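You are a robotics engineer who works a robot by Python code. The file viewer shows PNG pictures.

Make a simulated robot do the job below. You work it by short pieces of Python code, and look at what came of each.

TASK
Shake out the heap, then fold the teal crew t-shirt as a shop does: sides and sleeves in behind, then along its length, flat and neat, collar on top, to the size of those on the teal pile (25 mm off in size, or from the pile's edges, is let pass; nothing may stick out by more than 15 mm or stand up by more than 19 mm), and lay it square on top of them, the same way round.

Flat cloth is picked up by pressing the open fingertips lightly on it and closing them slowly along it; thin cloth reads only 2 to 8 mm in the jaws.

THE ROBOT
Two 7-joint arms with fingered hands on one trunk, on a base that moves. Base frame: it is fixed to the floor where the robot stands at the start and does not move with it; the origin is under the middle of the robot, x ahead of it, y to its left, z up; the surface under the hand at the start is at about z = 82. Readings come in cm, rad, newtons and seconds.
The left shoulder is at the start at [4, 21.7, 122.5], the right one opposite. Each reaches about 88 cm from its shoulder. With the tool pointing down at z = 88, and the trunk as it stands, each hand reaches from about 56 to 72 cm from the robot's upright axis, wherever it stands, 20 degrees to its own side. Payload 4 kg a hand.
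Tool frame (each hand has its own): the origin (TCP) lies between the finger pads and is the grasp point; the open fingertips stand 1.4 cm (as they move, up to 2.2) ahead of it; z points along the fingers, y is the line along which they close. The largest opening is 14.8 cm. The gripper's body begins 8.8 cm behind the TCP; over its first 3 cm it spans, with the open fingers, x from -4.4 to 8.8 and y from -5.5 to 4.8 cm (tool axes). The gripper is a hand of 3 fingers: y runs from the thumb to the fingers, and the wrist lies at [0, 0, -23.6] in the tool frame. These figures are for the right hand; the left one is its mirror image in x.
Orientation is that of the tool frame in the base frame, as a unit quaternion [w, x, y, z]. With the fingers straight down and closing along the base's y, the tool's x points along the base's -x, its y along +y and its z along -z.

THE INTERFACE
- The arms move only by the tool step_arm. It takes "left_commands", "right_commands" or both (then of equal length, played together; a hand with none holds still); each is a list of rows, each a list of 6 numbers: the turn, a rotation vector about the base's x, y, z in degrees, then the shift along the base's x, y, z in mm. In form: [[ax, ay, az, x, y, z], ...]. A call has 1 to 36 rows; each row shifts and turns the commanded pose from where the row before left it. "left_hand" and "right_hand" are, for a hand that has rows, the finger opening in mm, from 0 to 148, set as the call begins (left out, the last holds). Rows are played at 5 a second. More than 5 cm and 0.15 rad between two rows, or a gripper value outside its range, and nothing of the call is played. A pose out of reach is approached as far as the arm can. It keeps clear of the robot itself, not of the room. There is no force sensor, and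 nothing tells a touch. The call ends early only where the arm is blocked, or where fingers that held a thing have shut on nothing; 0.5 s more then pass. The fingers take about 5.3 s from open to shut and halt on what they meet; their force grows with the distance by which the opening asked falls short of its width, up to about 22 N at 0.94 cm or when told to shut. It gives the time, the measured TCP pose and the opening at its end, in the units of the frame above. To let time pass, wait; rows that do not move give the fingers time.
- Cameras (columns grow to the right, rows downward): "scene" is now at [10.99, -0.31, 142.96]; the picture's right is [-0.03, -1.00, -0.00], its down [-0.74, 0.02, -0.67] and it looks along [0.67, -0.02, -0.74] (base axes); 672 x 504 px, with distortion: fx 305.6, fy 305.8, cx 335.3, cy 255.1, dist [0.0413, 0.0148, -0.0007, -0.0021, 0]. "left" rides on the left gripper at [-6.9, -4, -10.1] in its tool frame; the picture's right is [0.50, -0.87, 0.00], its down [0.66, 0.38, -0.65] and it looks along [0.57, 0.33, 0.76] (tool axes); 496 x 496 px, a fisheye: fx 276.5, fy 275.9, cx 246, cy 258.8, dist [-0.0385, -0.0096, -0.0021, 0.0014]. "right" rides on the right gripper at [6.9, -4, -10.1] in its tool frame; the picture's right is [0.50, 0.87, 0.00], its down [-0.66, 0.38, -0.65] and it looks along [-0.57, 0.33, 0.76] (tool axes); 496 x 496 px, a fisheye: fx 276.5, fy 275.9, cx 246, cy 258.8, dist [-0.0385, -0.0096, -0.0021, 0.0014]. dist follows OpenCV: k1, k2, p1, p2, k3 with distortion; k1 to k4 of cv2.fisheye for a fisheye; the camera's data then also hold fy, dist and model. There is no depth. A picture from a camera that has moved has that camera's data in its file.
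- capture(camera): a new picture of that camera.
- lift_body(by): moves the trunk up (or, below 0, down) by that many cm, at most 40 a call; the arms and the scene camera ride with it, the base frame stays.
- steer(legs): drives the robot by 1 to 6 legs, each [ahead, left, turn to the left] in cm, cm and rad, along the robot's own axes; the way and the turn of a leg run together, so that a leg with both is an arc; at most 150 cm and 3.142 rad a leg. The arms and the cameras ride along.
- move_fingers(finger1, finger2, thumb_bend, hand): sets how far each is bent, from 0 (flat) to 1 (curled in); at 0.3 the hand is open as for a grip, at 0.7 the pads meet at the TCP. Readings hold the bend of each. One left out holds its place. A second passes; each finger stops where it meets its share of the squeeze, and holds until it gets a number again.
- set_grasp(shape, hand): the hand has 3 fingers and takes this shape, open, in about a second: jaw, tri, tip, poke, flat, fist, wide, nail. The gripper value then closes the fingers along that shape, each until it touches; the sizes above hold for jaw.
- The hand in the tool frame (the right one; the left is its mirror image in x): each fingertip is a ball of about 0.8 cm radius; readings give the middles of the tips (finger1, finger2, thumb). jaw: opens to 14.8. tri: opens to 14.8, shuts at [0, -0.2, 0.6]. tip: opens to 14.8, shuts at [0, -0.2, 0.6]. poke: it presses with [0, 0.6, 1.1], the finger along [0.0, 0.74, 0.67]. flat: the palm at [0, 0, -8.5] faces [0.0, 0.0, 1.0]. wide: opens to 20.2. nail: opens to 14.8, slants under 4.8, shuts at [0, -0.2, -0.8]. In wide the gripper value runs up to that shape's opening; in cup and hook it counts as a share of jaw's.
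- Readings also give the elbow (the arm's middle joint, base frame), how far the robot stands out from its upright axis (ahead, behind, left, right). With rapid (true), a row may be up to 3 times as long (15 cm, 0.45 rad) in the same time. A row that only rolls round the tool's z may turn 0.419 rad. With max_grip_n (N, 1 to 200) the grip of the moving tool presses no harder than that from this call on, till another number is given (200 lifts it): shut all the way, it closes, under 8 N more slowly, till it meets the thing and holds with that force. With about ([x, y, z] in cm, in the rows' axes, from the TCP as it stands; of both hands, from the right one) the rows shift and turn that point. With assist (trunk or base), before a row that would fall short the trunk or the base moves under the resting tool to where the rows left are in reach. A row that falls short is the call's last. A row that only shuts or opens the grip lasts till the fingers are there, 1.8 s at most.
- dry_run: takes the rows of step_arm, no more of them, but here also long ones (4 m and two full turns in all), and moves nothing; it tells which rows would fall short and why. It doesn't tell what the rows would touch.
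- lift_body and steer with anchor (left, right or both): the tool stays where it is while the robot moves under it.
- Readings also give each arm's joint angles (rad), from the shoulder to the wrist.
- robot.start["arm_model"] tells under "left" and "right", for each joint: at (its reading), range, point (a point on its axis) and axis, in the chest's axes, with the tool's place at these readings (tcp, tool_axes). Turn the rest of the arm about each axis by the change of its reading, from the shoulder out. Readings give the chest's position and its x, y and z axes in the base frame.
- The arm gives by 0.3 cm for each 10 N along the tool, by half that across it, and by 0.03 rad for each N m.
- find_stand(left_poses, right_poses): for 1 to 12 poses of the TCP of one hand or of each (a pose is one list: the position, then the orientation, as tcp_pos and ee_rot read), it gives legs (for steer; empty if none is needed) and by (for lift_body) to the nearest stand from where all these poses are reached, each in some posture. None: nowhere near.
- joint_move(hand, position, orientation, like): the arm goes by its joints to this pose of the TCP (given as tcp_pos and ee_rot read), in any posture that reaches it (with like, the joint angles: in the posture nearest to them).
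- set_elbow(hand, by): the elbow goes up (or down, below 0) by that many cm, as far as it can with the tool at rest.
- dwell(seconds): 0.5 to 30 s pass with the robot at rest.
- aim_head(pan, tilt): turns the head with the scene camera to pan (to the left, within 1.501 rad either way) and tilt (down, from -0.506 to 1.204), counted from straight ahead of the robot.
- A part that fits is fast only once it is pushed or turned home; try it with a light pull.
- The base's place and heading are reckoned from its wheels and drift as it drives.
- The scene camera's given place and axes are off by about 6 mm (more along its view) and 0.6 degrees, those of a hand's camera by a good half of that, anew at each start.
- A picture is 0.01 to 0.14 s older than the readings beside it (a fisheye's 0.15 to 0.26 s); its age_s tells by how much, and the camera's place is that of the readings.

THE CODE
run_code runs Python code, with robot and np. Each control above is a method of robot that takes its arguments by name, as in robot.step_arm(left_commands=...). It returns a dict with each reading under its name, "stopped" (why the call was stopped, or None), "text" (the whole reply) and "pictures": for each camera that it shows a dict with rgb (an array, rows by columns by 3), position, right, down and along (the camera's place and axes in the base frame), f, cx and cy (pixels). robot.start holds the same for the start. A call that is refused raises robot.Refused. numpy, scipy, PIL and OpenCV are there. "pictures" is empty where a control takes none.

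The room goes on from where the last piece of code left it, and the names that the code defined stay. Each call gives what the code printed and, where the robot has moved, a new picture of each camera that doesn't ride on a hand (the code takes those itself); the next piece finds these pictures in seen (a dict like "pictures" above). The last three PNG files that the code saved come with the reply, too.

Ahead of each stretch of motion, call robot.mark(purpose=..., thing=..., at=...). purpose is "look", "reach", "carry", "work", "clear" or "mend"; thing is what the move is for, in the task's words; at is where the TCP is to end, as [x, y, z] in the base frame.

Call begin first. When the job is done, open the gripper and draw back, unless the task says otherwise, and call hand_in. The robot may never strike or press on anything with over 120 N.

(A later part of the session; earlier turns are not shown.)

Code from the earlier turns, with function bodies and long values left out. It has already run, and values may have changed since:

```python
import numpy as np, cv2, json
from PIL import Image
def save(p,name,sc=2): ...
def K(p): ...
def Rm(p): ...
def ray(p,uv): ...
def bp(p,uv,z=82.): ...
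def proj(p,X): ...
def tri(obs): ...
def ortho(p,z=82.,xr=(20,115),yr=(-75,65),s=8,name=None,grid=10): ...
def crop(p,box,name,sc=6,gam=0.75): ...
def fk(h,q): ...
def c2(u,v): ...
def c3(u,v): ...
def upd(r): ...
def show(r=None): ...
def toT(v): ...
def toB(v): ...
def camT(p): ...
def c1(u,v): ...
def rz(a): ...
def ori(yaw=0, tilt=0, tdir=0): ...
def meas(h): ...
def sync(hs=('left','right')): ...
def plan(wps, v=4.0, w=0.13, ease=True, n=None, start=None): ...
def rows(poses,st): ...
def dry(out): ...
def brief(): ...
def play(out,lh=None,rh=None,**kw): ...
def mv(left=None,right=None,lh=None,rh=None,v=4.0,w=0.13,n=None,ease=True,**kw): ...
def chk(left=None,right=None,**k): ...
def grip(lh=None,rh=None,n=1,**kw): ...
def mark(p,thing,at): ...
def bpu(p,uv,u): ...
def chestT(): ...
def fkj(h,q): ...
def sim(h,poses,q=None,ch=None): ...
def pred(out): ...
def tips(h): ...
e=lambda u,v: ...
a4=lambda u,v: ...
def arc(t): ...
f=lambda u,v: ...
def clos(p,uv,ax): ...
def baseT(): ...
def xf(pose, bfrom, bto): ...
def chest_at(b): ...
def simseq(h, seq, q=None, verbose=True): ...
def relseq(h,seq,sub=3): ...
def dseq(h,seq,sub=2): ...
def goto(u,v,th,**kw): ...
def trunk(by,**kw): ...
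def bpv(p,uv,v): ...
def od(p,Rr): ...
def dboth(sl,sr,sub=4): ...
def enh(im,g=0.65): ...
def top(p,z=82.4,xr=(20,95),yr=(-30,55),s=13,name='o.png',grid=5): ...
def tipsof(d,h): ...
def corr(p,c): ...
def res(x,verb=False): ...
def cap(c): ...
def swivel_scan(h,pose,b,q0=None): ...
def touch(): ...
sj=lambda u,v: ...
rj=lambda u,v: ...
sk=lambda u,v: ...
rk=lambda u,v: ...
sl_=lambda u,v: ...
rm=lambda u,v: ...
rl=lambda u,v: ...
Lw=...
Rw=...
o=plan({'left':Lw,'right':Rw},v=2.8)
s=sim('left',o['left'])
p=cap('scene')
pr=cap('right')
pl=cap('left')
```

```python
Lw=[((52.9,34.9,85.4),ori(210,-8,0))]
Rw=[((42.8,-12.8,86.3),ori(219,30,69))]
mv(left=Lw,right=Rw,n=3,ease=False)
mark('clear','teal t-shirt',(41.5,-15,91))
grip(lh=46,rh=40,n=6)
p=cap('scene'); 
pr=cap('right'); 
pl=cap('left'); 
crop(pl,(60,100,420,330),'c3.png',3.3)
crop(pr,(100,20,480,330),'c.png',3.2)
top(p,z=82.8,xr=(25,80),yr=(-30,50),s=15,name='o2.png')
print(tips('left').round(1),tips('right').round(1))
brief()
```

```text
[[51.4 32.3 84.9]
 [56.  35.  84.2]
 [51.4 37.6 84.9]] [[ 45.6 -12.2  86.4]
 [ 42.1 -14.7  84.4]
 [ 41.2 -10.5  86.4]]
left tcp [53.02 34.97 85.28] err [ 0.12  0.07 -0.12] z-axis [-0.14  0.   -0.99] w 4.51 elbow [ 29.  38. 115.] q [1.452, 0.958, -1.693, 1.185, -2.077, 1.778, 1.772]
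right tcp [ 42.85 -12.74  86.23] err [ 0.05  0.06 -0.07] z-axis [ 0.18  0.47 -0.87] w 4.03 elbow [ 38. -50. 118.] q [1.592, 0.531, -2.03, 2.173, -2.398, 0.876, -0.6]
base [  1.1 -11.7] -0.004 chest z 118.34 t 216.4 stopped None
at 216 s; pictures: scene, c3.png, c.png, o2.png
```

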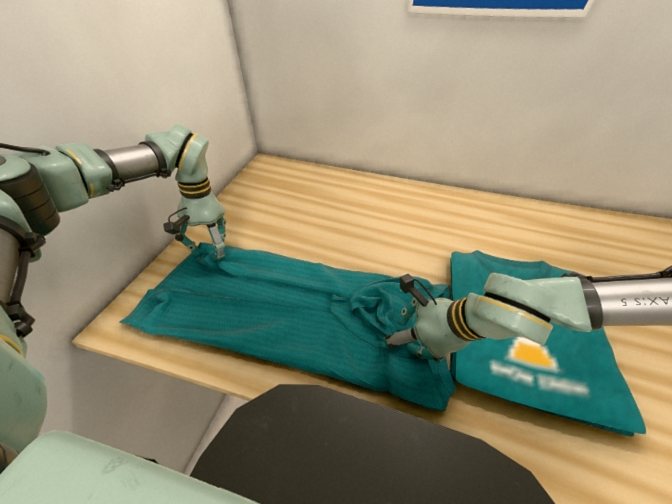

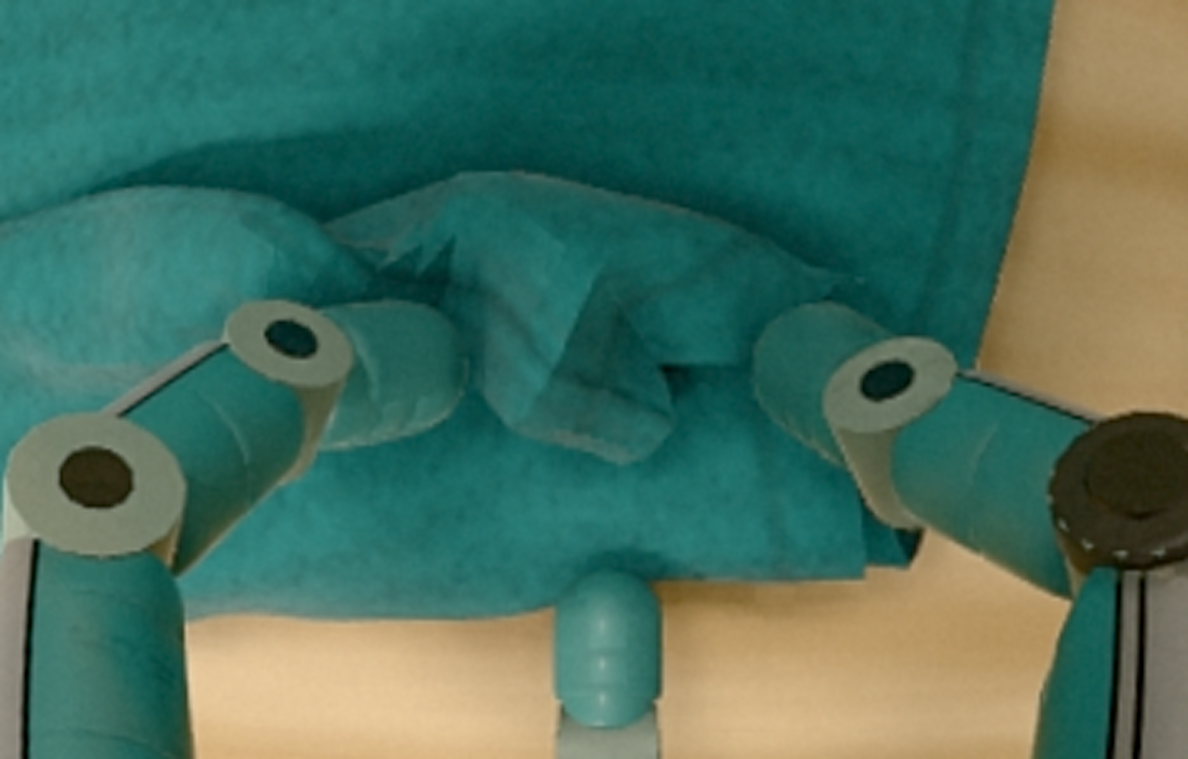

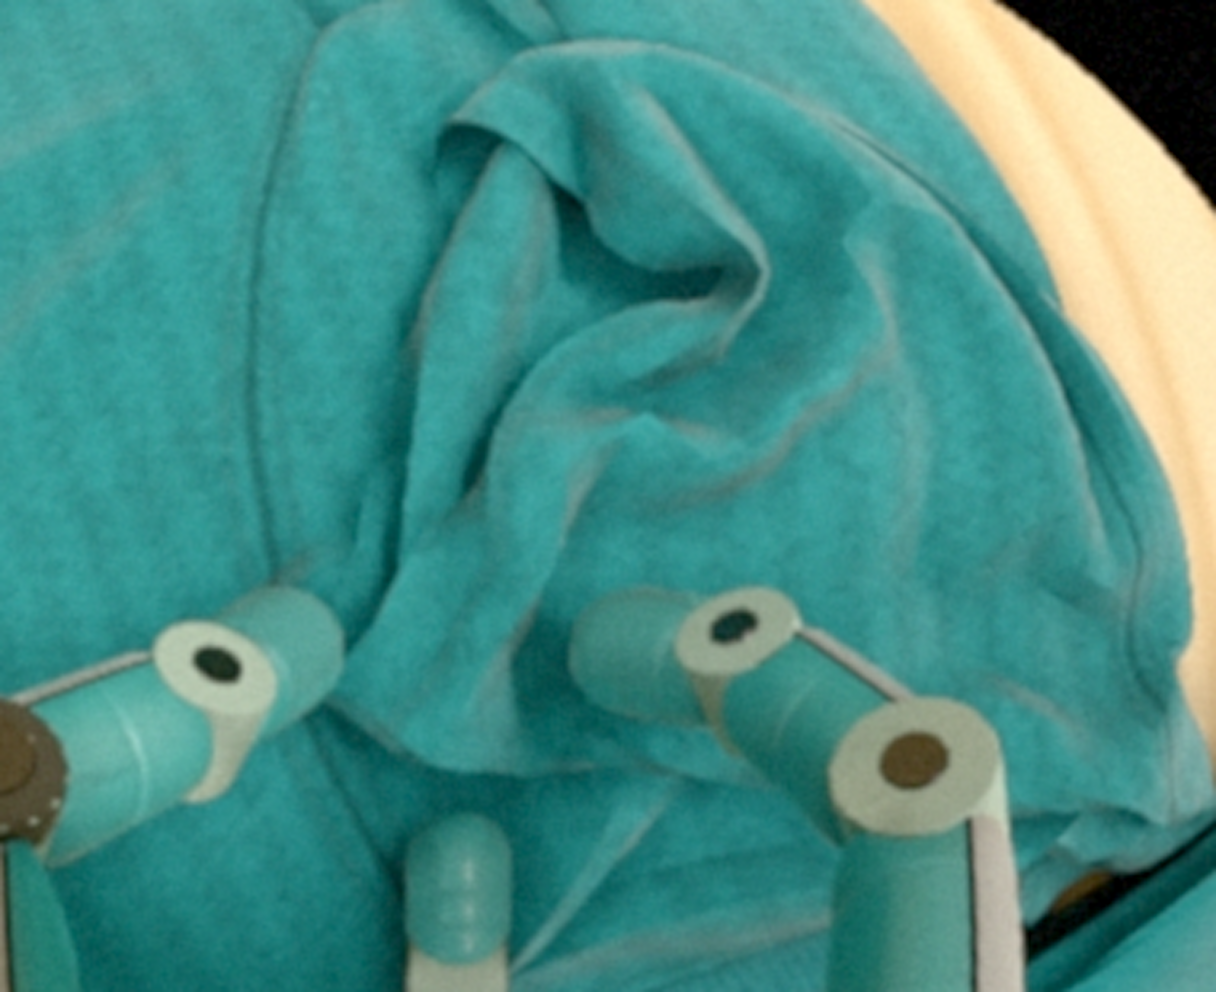

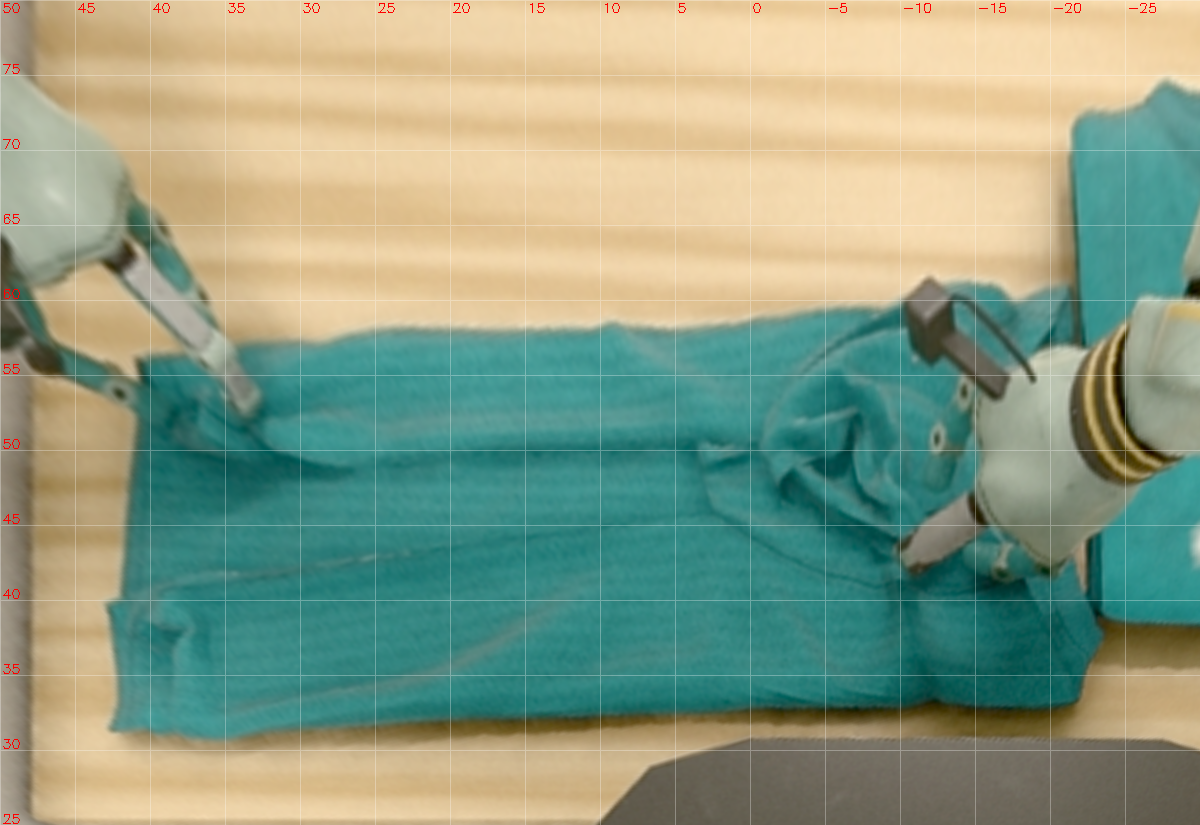

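```python
crop(p,(320,262,450,362),'c2.png',9)
top(pr,z=84.0,xr=(35,65),yr=(-25,10),s=32,name='o3.png')
top(p,z=84.0,xr=(35,65),yr=(-25,10),s=32,name='o2.png')
print(p['position'],pr['position'])
```

```text
[ 11.71564872  -8.6454777  138.84994338] [ 43.52510927 -10.56211289  98.89905772]
at 216 s; pictures: c2.png, o3.png, o2.png
```

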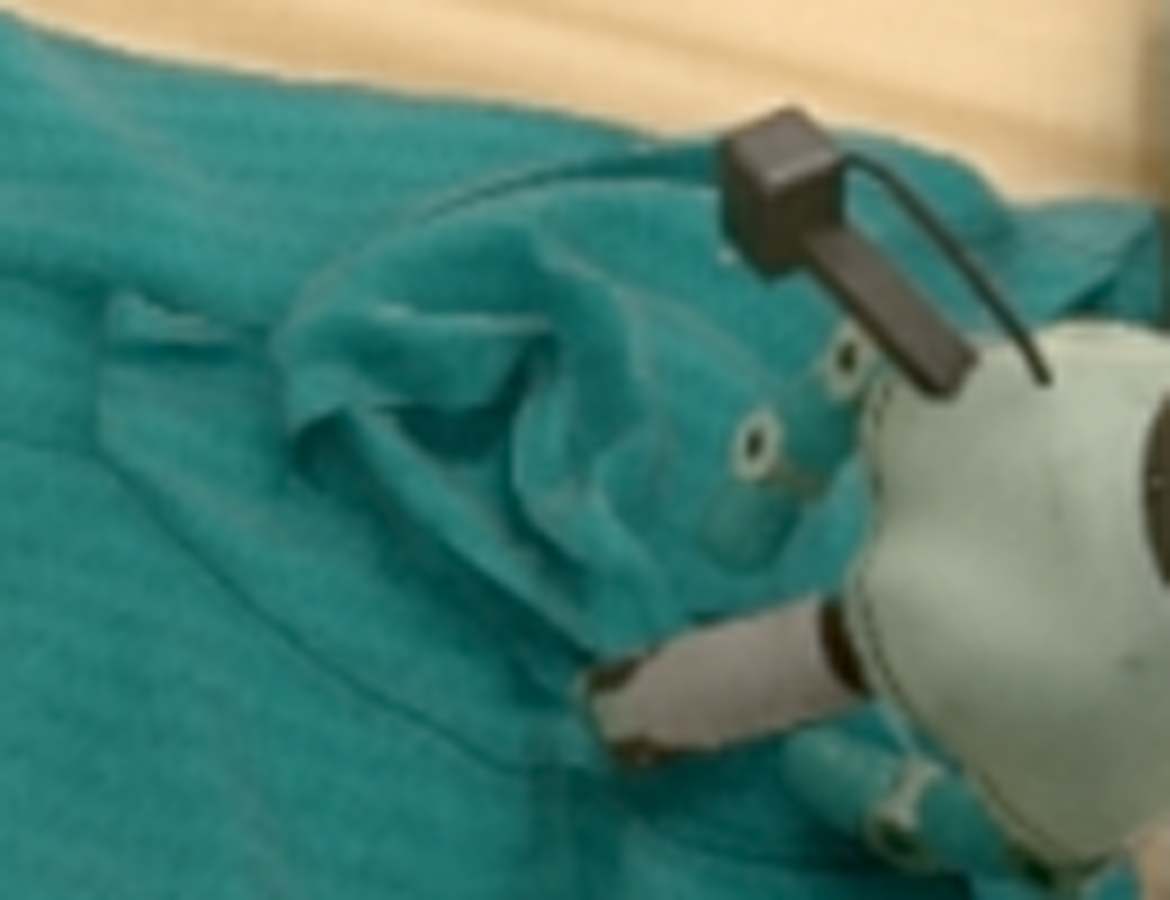

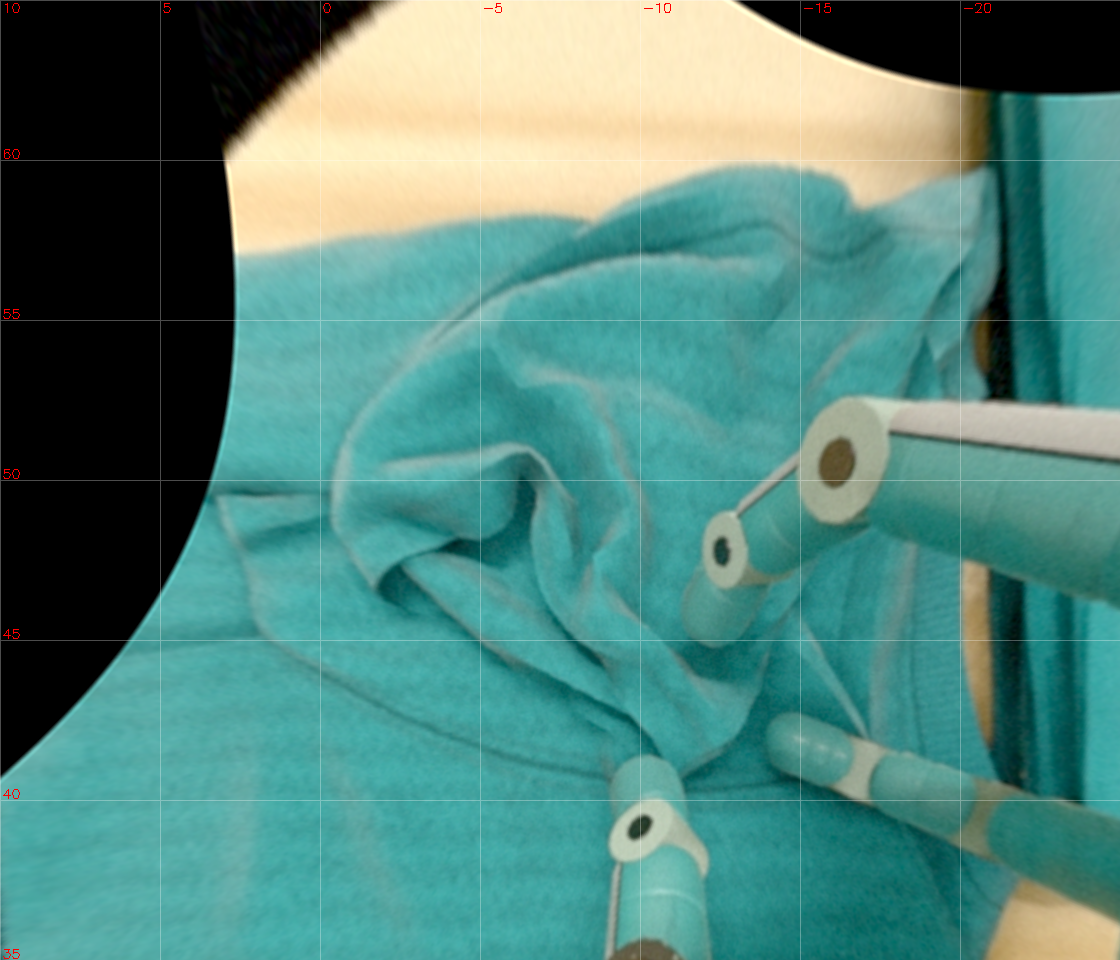

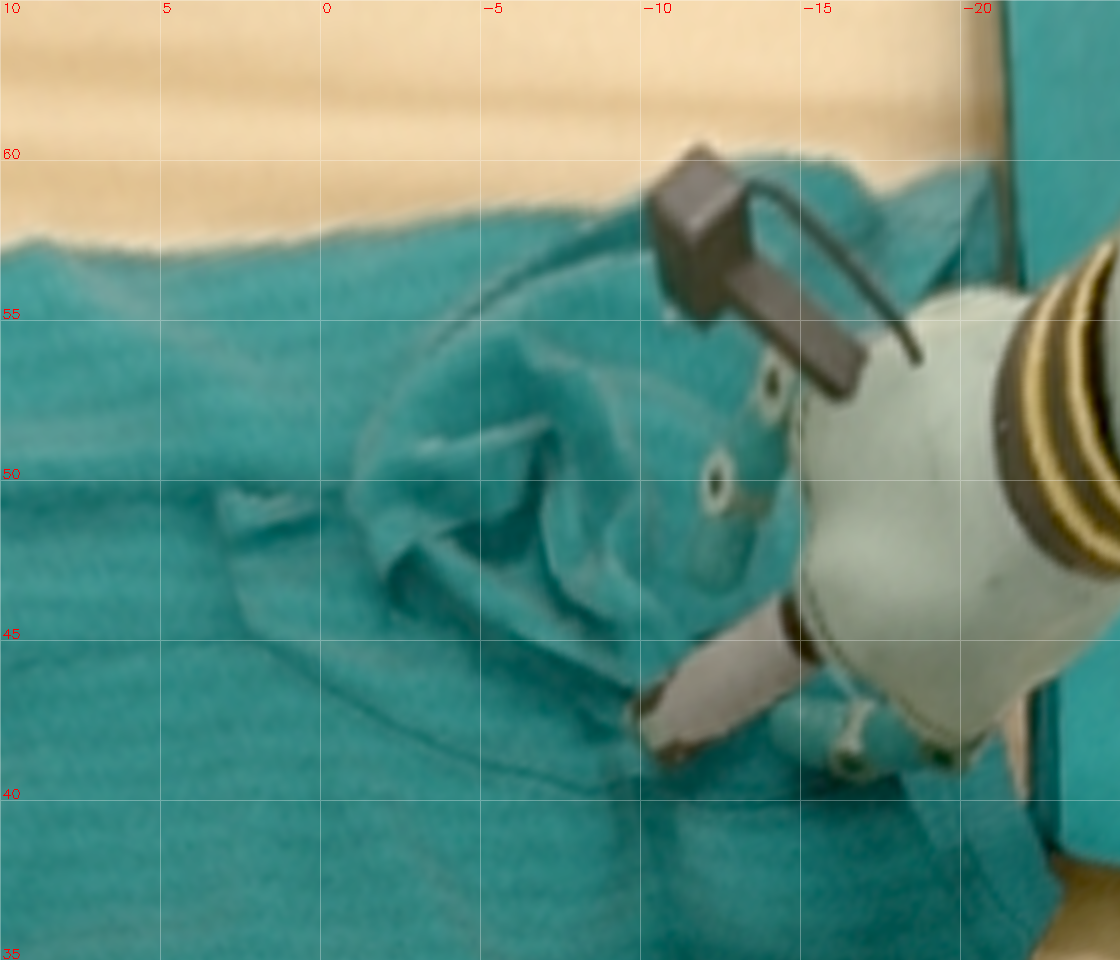

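```python
def tri2(pa,xa,pb,xb,z):
    # xa, xb: (u,v) read from ortho views at height z
    return tri([(pa,np.ravel(proj(pa,np.array([xa[0],xa[1],z])))[:2]),(pb,np.ravel(proj(pb,np.array([xb[0],xb[1],z])))[:2])])
def px(x,y,u1=65,v1=10,s=32): return (u1-y/s,v1-x/s)
for name,a,b in (('loop top',(530,452),(548,422)),('low corner',(376,588),(392,580)),('cuff cross',(402,562),(415,542)),('near low corner',(217,495),(222,490)),('cuff mid',(565,620),(570,590)),('armpit near',(258,635),(250,632)),('wrinkle',(522,380),(535,360))):
    print(name,tri2(pr,px(*a),p,px(*b),84.0))
```

```text
loop top (array([49.4904082 , -7.28298747, 87.01560703]), [0.12, 0.12])
low corner (array([46.40041782, -2.30321902, 84.83763657]), [0.07, 0.07])
cuff cross (array([47.18056775, -3.14440572, 85.21210452]), [0.08, 0.08])
near low corner (array([49.45190556,  2.98960932, 84.2802046 ]), [0.03, 0.03])
cuff mid (array([45.40890081, -7.91605913, 85.75053789]), [0.09, 0.09])
armpit near (array([45.24289478,  2.15712972, 83.85115012]), [0.1, 0.1])
wrinkle (array([51.89242458, -6.85343943, 86.18211362]), [0.16, 0.16])
at 216 s; pictures: none, as the robot has not moved
```

```python
mark('work','teal t-shirt, smooth the far sleeve and hem corner',(48,5,86))
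Lw=[((49.3,35.6,85.6),ori(210,-15,0)),((44.8,37.2,85.6),ori(210,-23,0)),((44,36,89),ori(210,-23,0)),((46,32,94),ori(210,-15,0)),((47,31,96),ori(210,-12,0))]
Rw=[((45.5,-13.8,89.5),ori(232,18,75)),((50.3,-13,88.3),ori(248,4,90)),((50.6,-10.5,86.5),ori(250,0,0)),((49.6,-3,86.0),ori(250,0,0)),((48.3,4.5,85.6),ori(250,0,0))]
o=plan({'left':Lw,'right':Rw},v=2.2); pred(o)
s=sim('left',o['left']); print(max(x[1][1] for x in s))
if max(x[1][1] for x in s)<41:
    mv(left=Lw,right=Rw,v=2.2,rh=50)
p=cap('scene'); 
pr=cap('right'); save(pr,'r.png')
pl=cap('left'); save(pl,'l.png')
top(p,z=83.2,xr=(25,70),yr=(-30,50),s=15,name='o2.png')
brief()
```

```text
left rows 16 elbow end [ 26.  41. 120.] max v 41.0 min z 115.0 q end [ 1.7   1.06 -1.75  1.53 -2.13  2.1   1.84] qmin [ 1.5  0.9 -1.9  1.2 -2.1  1.8  1.6] qmax [ 1.7  1.1 -1.7  1.5 -2.1  2.1  1.8]
right rows 16 elbow end [ 39. -19. 121.] max v -19.0 min z 119.0 q end [ 1.7  -0.33 -2.16  1.12 -1.48  1.26 -1.85] qmin [ 1.6 -0.3 -2.2  1.1 -2.3  0.8 -1.8] qmax [ 1.8  0.5 -2.1  2.1 -1.5  1.3 -0.7]
40.71544842996306
left tcp [47.15 31.04 95.97] err [ 0.15  0.04 -0.03] z-axis [-0.21  0.   -0.98] w 4.58 elbow [ 26.  41. 121.] q [1.7, 1.073, -1.737, 1.548, -2.14, 2.114, 1.847]
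right tcp [48.3   4.6  85.43] err [ 0.    0.1  -0.17] z-axis [-0.01  0.   -1.  ] w 5.04 elbow [ 39. -20. 120.] q [1.662, -0.304, -2.075, 1.14, -1.618, 1.333, -1.826]
base [  1.1 -11.7] -0.004 chest z 118.46 t 220.2 stopped None
at 221 s; pictures: scene, r.png, l.png, o2.png
```

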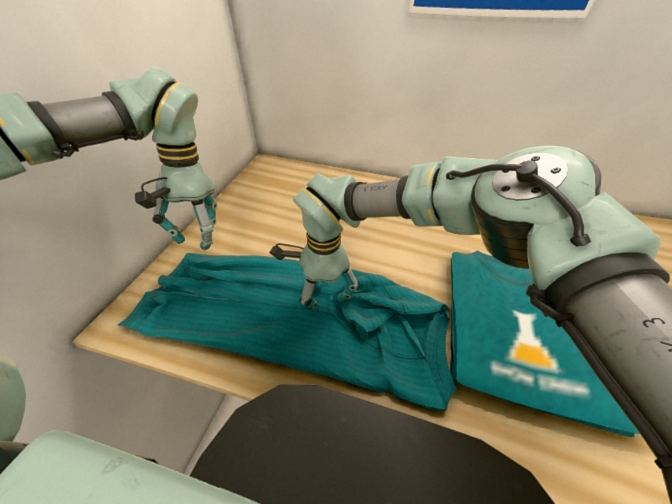

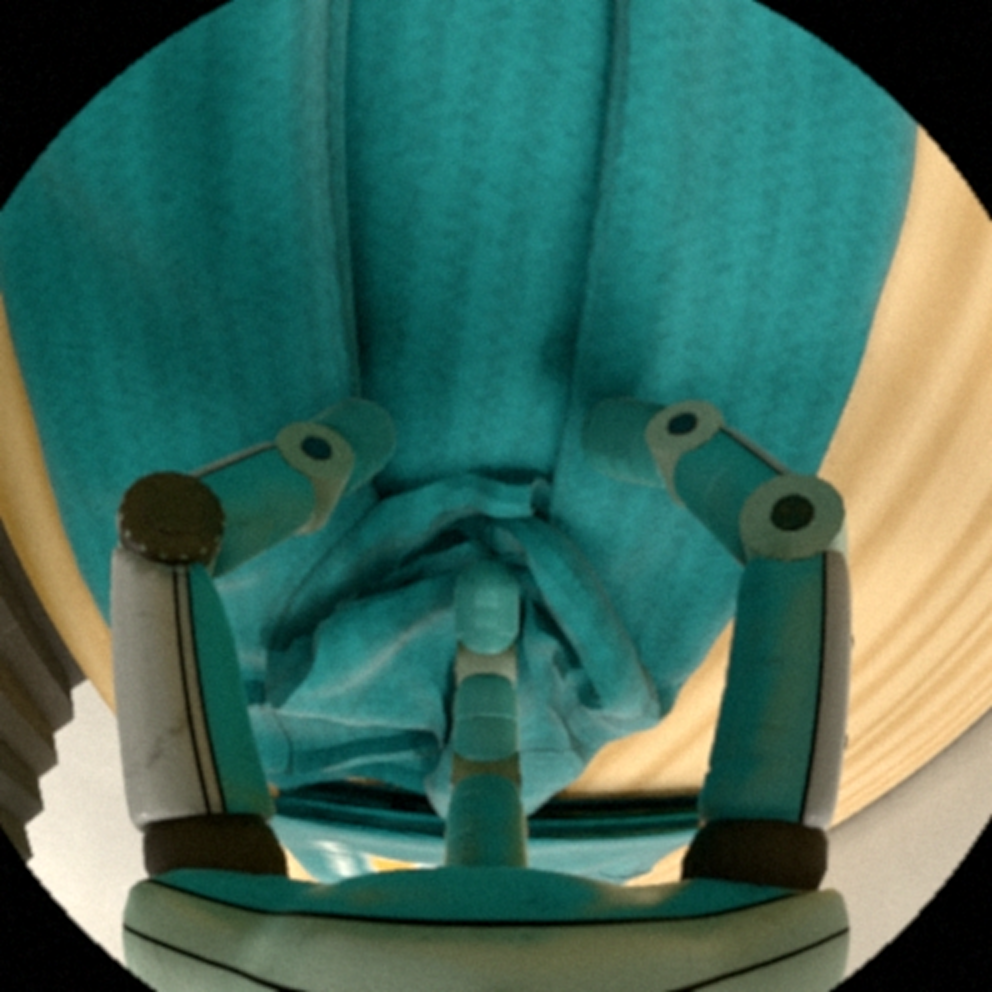

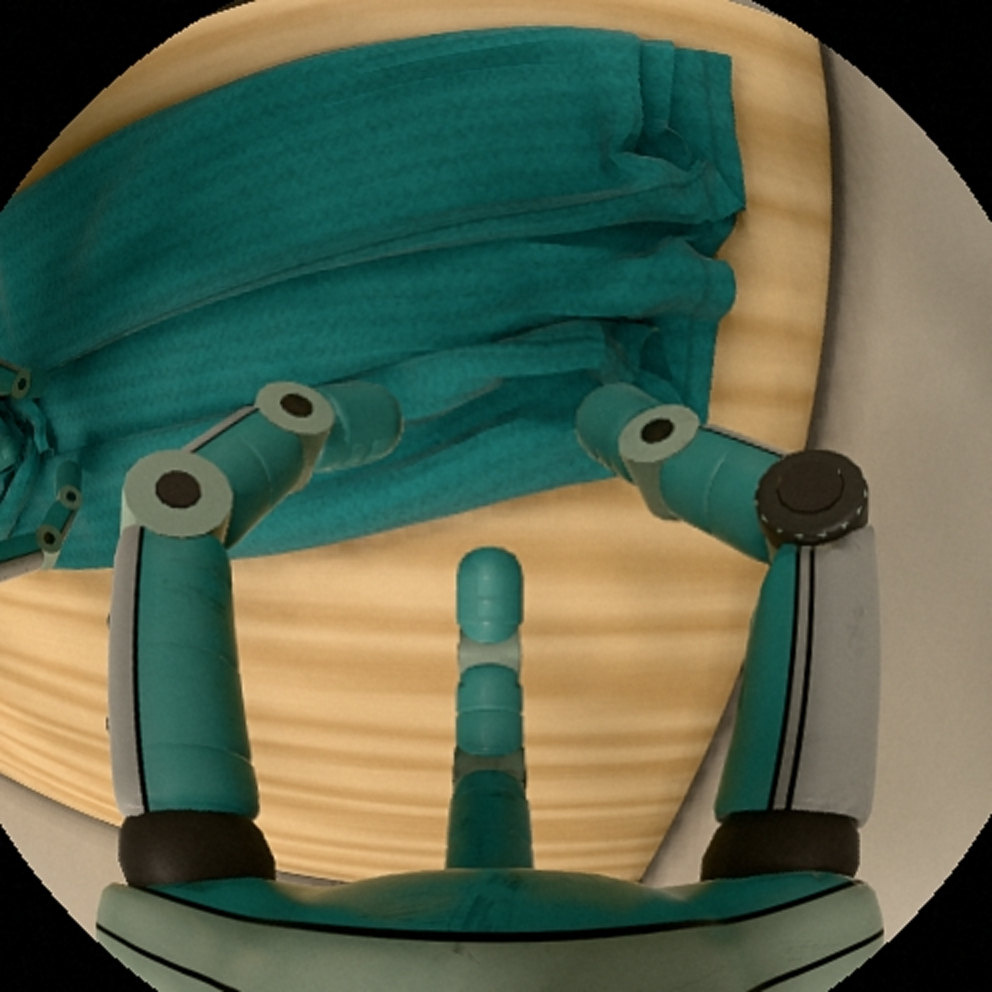

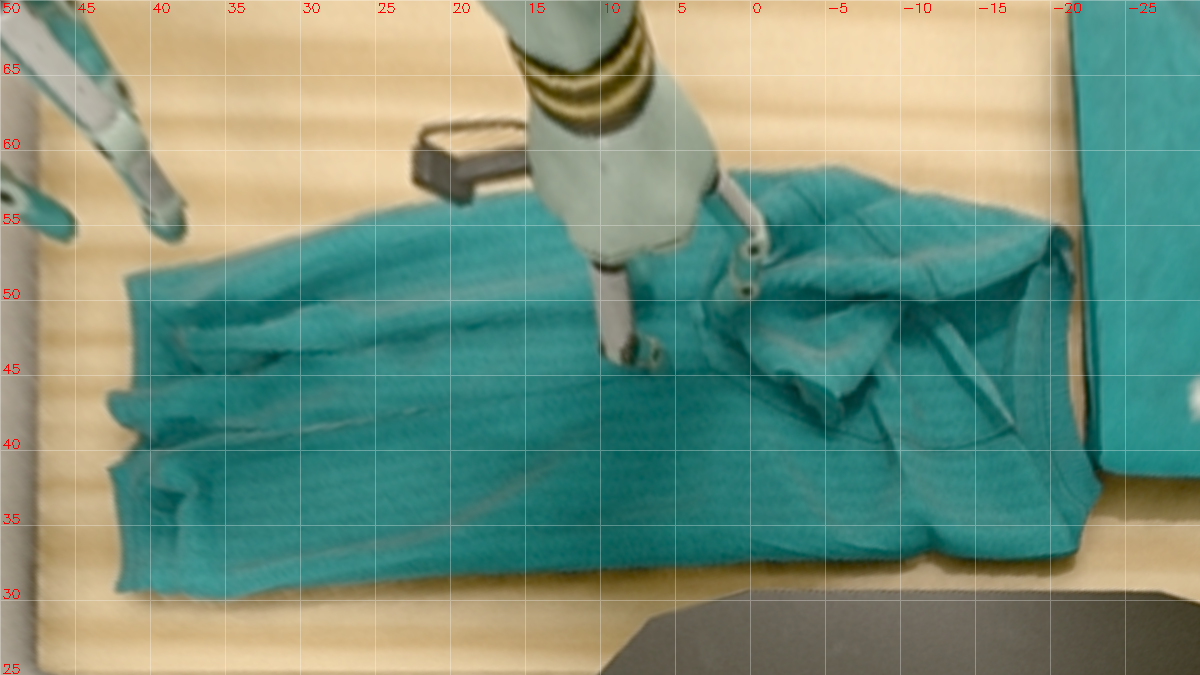

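```python
mark('mend','teal t-shirt, bunched far sleeve',(50,-10,97))
pr0=pr; pl0=pl
Rw=[((48.3,4.0,90),ori(248,0,0)),((50,-3,96),ori(232,8,60)),((51,-10,97),ori(215,15,60))]
o=plan({'right':Rw},v=3.5); pred(o)
mv(right=Rw,v=3.5)
p=cap('scene'); 
pr=cap('right'); save(pr,'r.png')
top(pr,z=84.0,xr=(28,66),yr=(-28,14),s=26,name='o3.png')
top(p,z=83.2,xr=(25,70),yr=(-30,50),s=15,name='o2.png')
brief()
```

```text
right rows 9 elbow end [ 40. -40. 129.] max v -20.0 min z 121.0 q end [ 1.88  0.28 -1.97  1.75 -1.72  1.14 -1.09] qmin [ 1.7 -0.3 -2.1  1.1 -1.7  1.1 -1.8] qmax [ 1.9  0.3 -2.   1.8 -1.6  1.4 -1.1]
left tcp [47.12 31.06 95.96] err [ 0.12  0.06 -0.04] z-axis [-0.21  0.   -0.98] w 4.58 elbow [ 25.  41. 121.] q [1.7, 1.075, -1.737, 1.546, -2.14, 2.112, 1.841]
right tcp [51.01 -9.93 96.87] err [ 0.01  0.07 -0.13] z-axis [ 0.13  0.23 -0.97] w 5.0 elbow [ 40. -41. 128.] q [1.885, 0.281, -1.962, 1.77, -1.731, 1.145, -1.068]
base [  1.1 -11.7] -0.004 chest z 118.45 t 223.1 stopped None
at 223 s; pictures: scene, r.png, o3.png, o2.png
```

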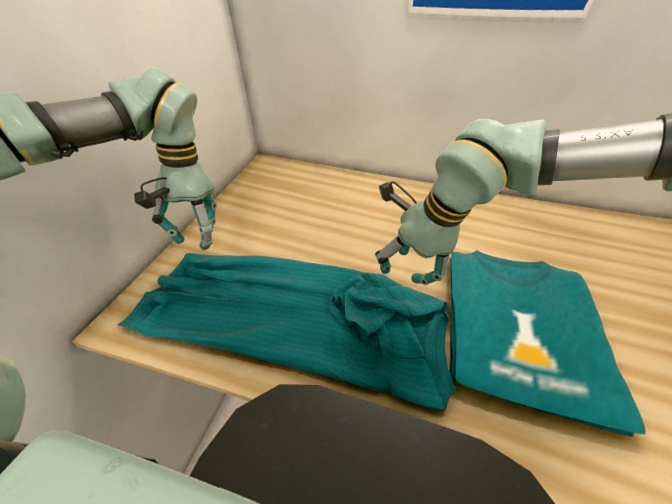

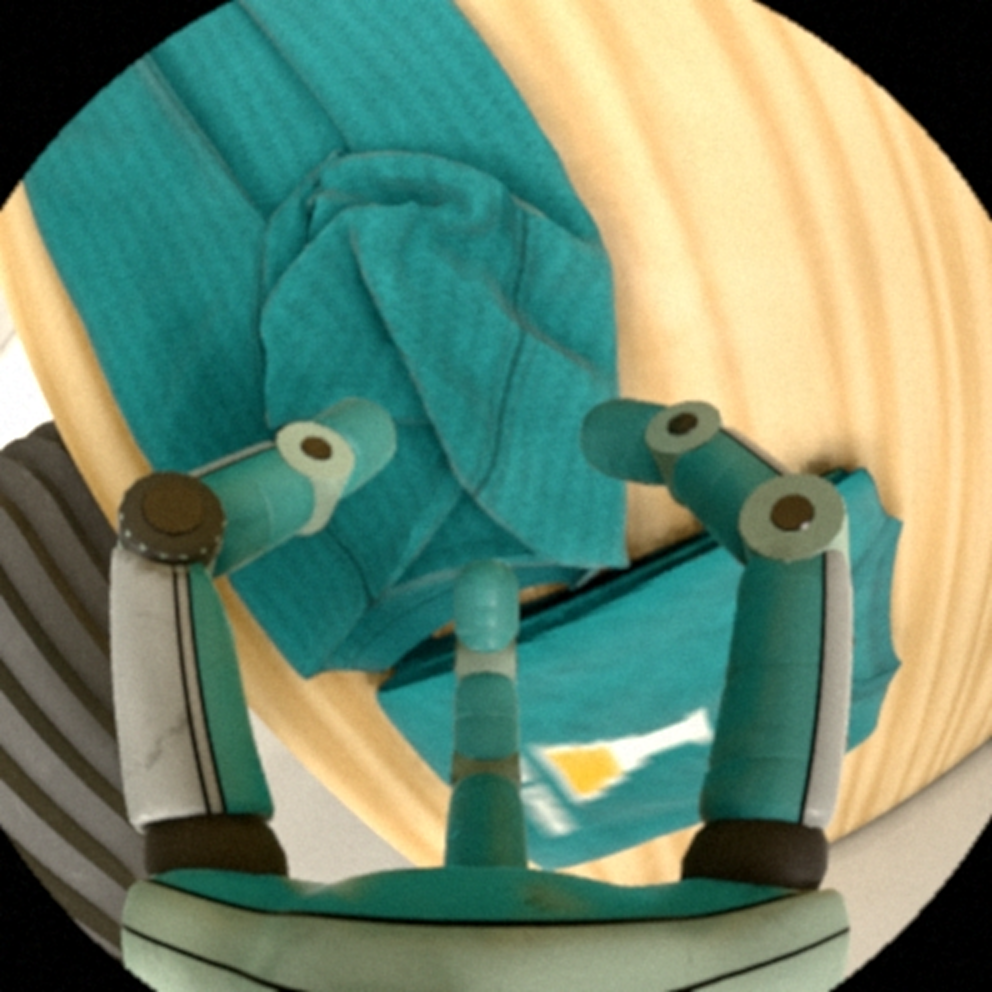

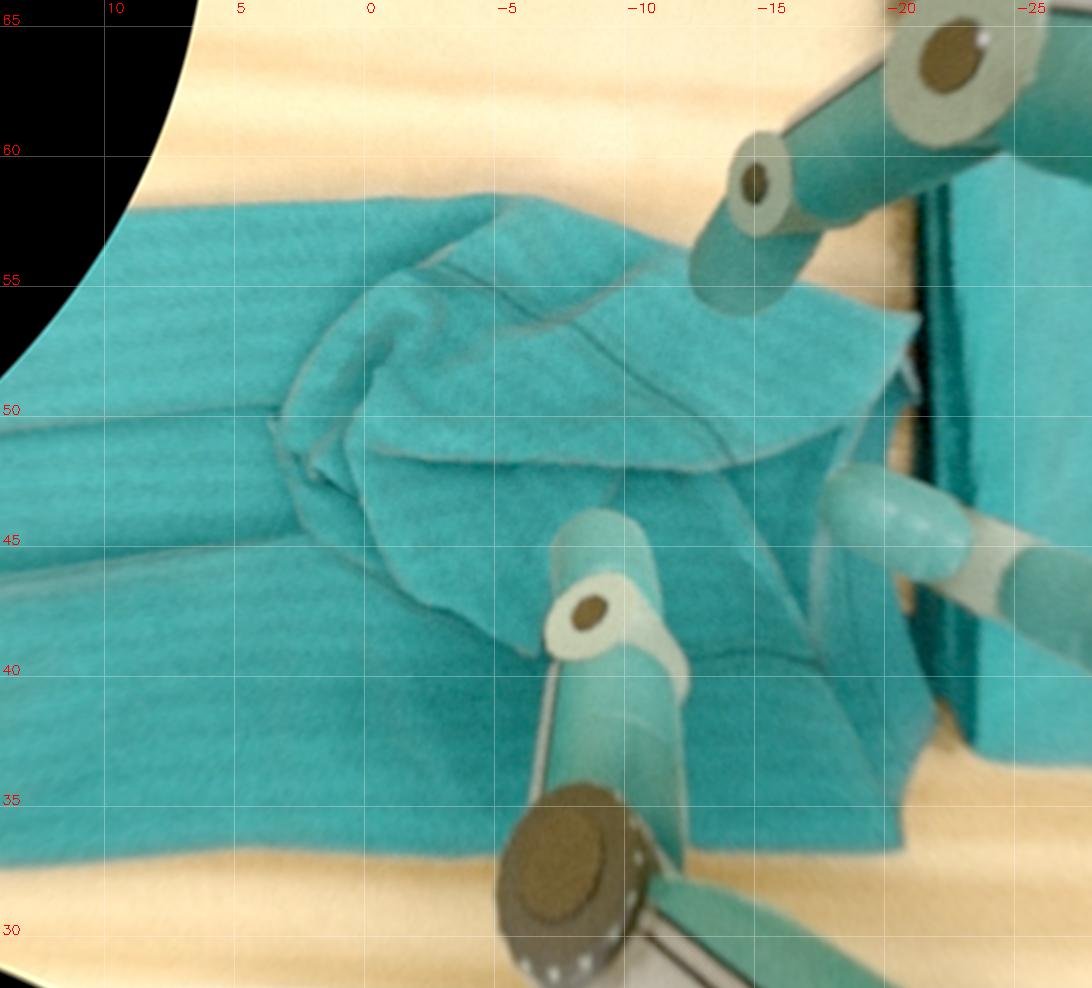

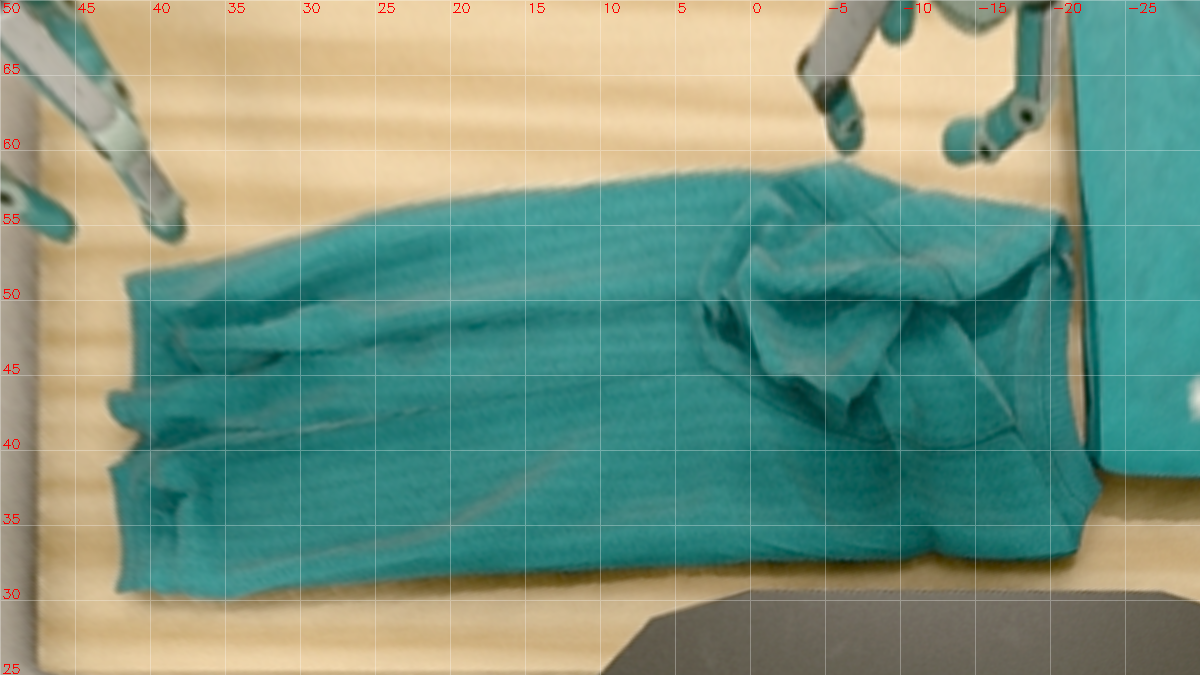

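```python
from scipy.ndimage import gaussian_filter, uniform_filter
def sweep(pa,pb,xr,yr,zs,s=5,hp=1.0,win=1.6):
    # plane sweep NCC; returns score[z,u,v]
    out=[]
    def g(p):
        q=dict(p); q['rgb']=np.log(p['rgb'][...,1].astype(np.float32)+8); return q
    A,B=g(pa),g(pb)
    for z in zs:
        ims=[]
        for q in (A,B):
            im=ortho(q,z,xr,yr,s,None,0); im=gaussian_filter(im,0.15*s); ims.append(im-gaussian_filter(im,hp*s))
        a,b=ims; f=lambda x:gaussian_filter(x,win*s)
        out.append(f(a*b)/np.sqrt(f(a*a)*f(b*b)+1e-12))
    return np.array(out)
def hmap(pairs,xr,yr,zs=np.arange(81.5,89.01,0.15),s=5,name='h.png',lo=82,hi=88,thr=0.35,base=None,step=3,**k):
    sc=np.mean([sweep(a,b,xr,yr,zs,s,**k) for a,b in pairs],0)
    H=zs[sc.argmax(0)]; C=sc.max(0)
    col=cv2.applyColorMap((np.clip((H-lo)/(hi-lo),0,1)*255).astype(np.uint8),cv2.COLORMAP_TURBO)[...,::-1].copy()
    col[C<thr]=60
    f=int(max(1,1150//col.shape[1])); col=cv2.resize(col,None,fx=f,fy=f,interpolation=cv2.INTER_NEAREST)
    bg=top(base or pairs[0][0],(lo+hi)/2-1,xr,yr,s*f,None)
    bg=cv2.resize(bg,(col.shape[1],col.shape[0])); im=cv2.addWeighted(col,.45,bg,.55,0)
    for u in np.arange(np.ceil(xr[0])+1,xr[1],step):
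        for v in np.arange(np.ceil(yr[0])+1,yr[1],step):
            i,j=int((xr[1]-u)*s),int((yr[1]-v)*s)
            if C[i,j]>=thr: cv2.putText(im,'%.1f'%(H[i,j]-82.25),(j*f-12,i*f+4),0,.42,(255,255,255),1)
    Image.fromarray(im).save(name); return H,C
pl=cap('left')
H,C=hmap([(p,pr)],(28,64),(-26,20),name='h.png')
H,C=hmap([(p,pl)],(28,64),(2,48),name='h2.png')
```

```text
at 223 s; pictures: h.png, h2.png
```

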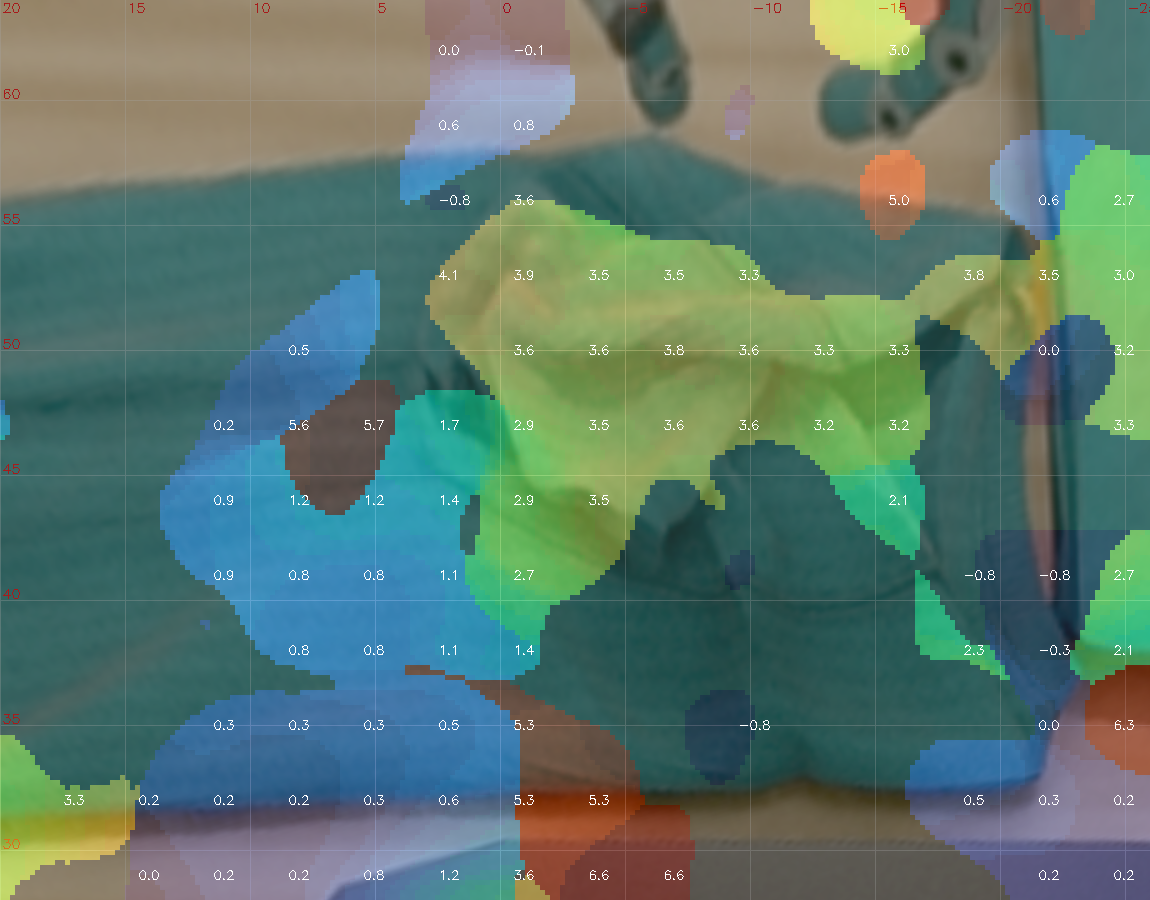

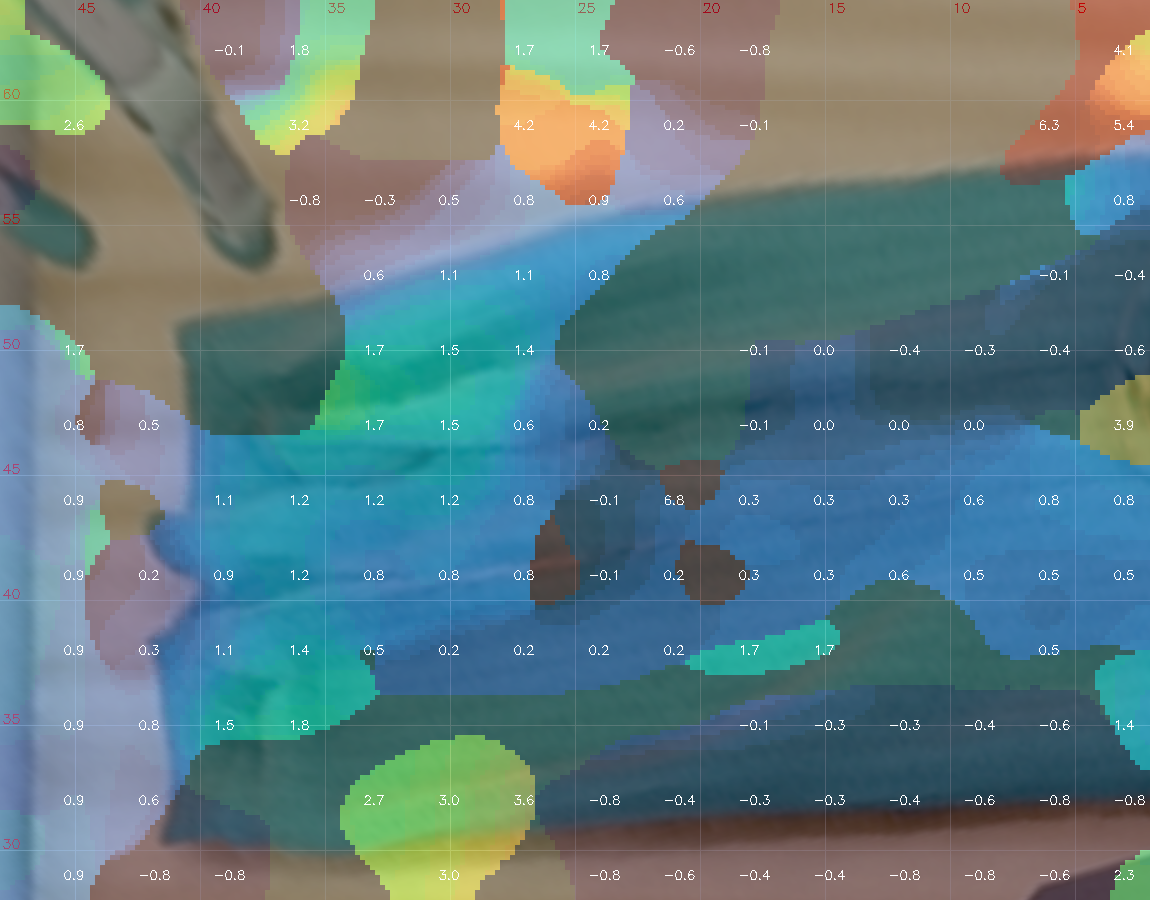

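```python
top(pr,z=85.3,xr=(35,60),yr=(-22,8),s=36,name='o3.png')
top(p,z=85.3,xr=(35,60),yr=(-22,8),s=36,name='o2.png')
q=np.ravel(proj(pl,[44,-4,85])); print(q)
crop(pl,(0,130,110,290),'c.png',7)
```

```text
[-22.22430406 193.06609495]
at 223 s; pictures: o3.png, o2.png, c.png
```

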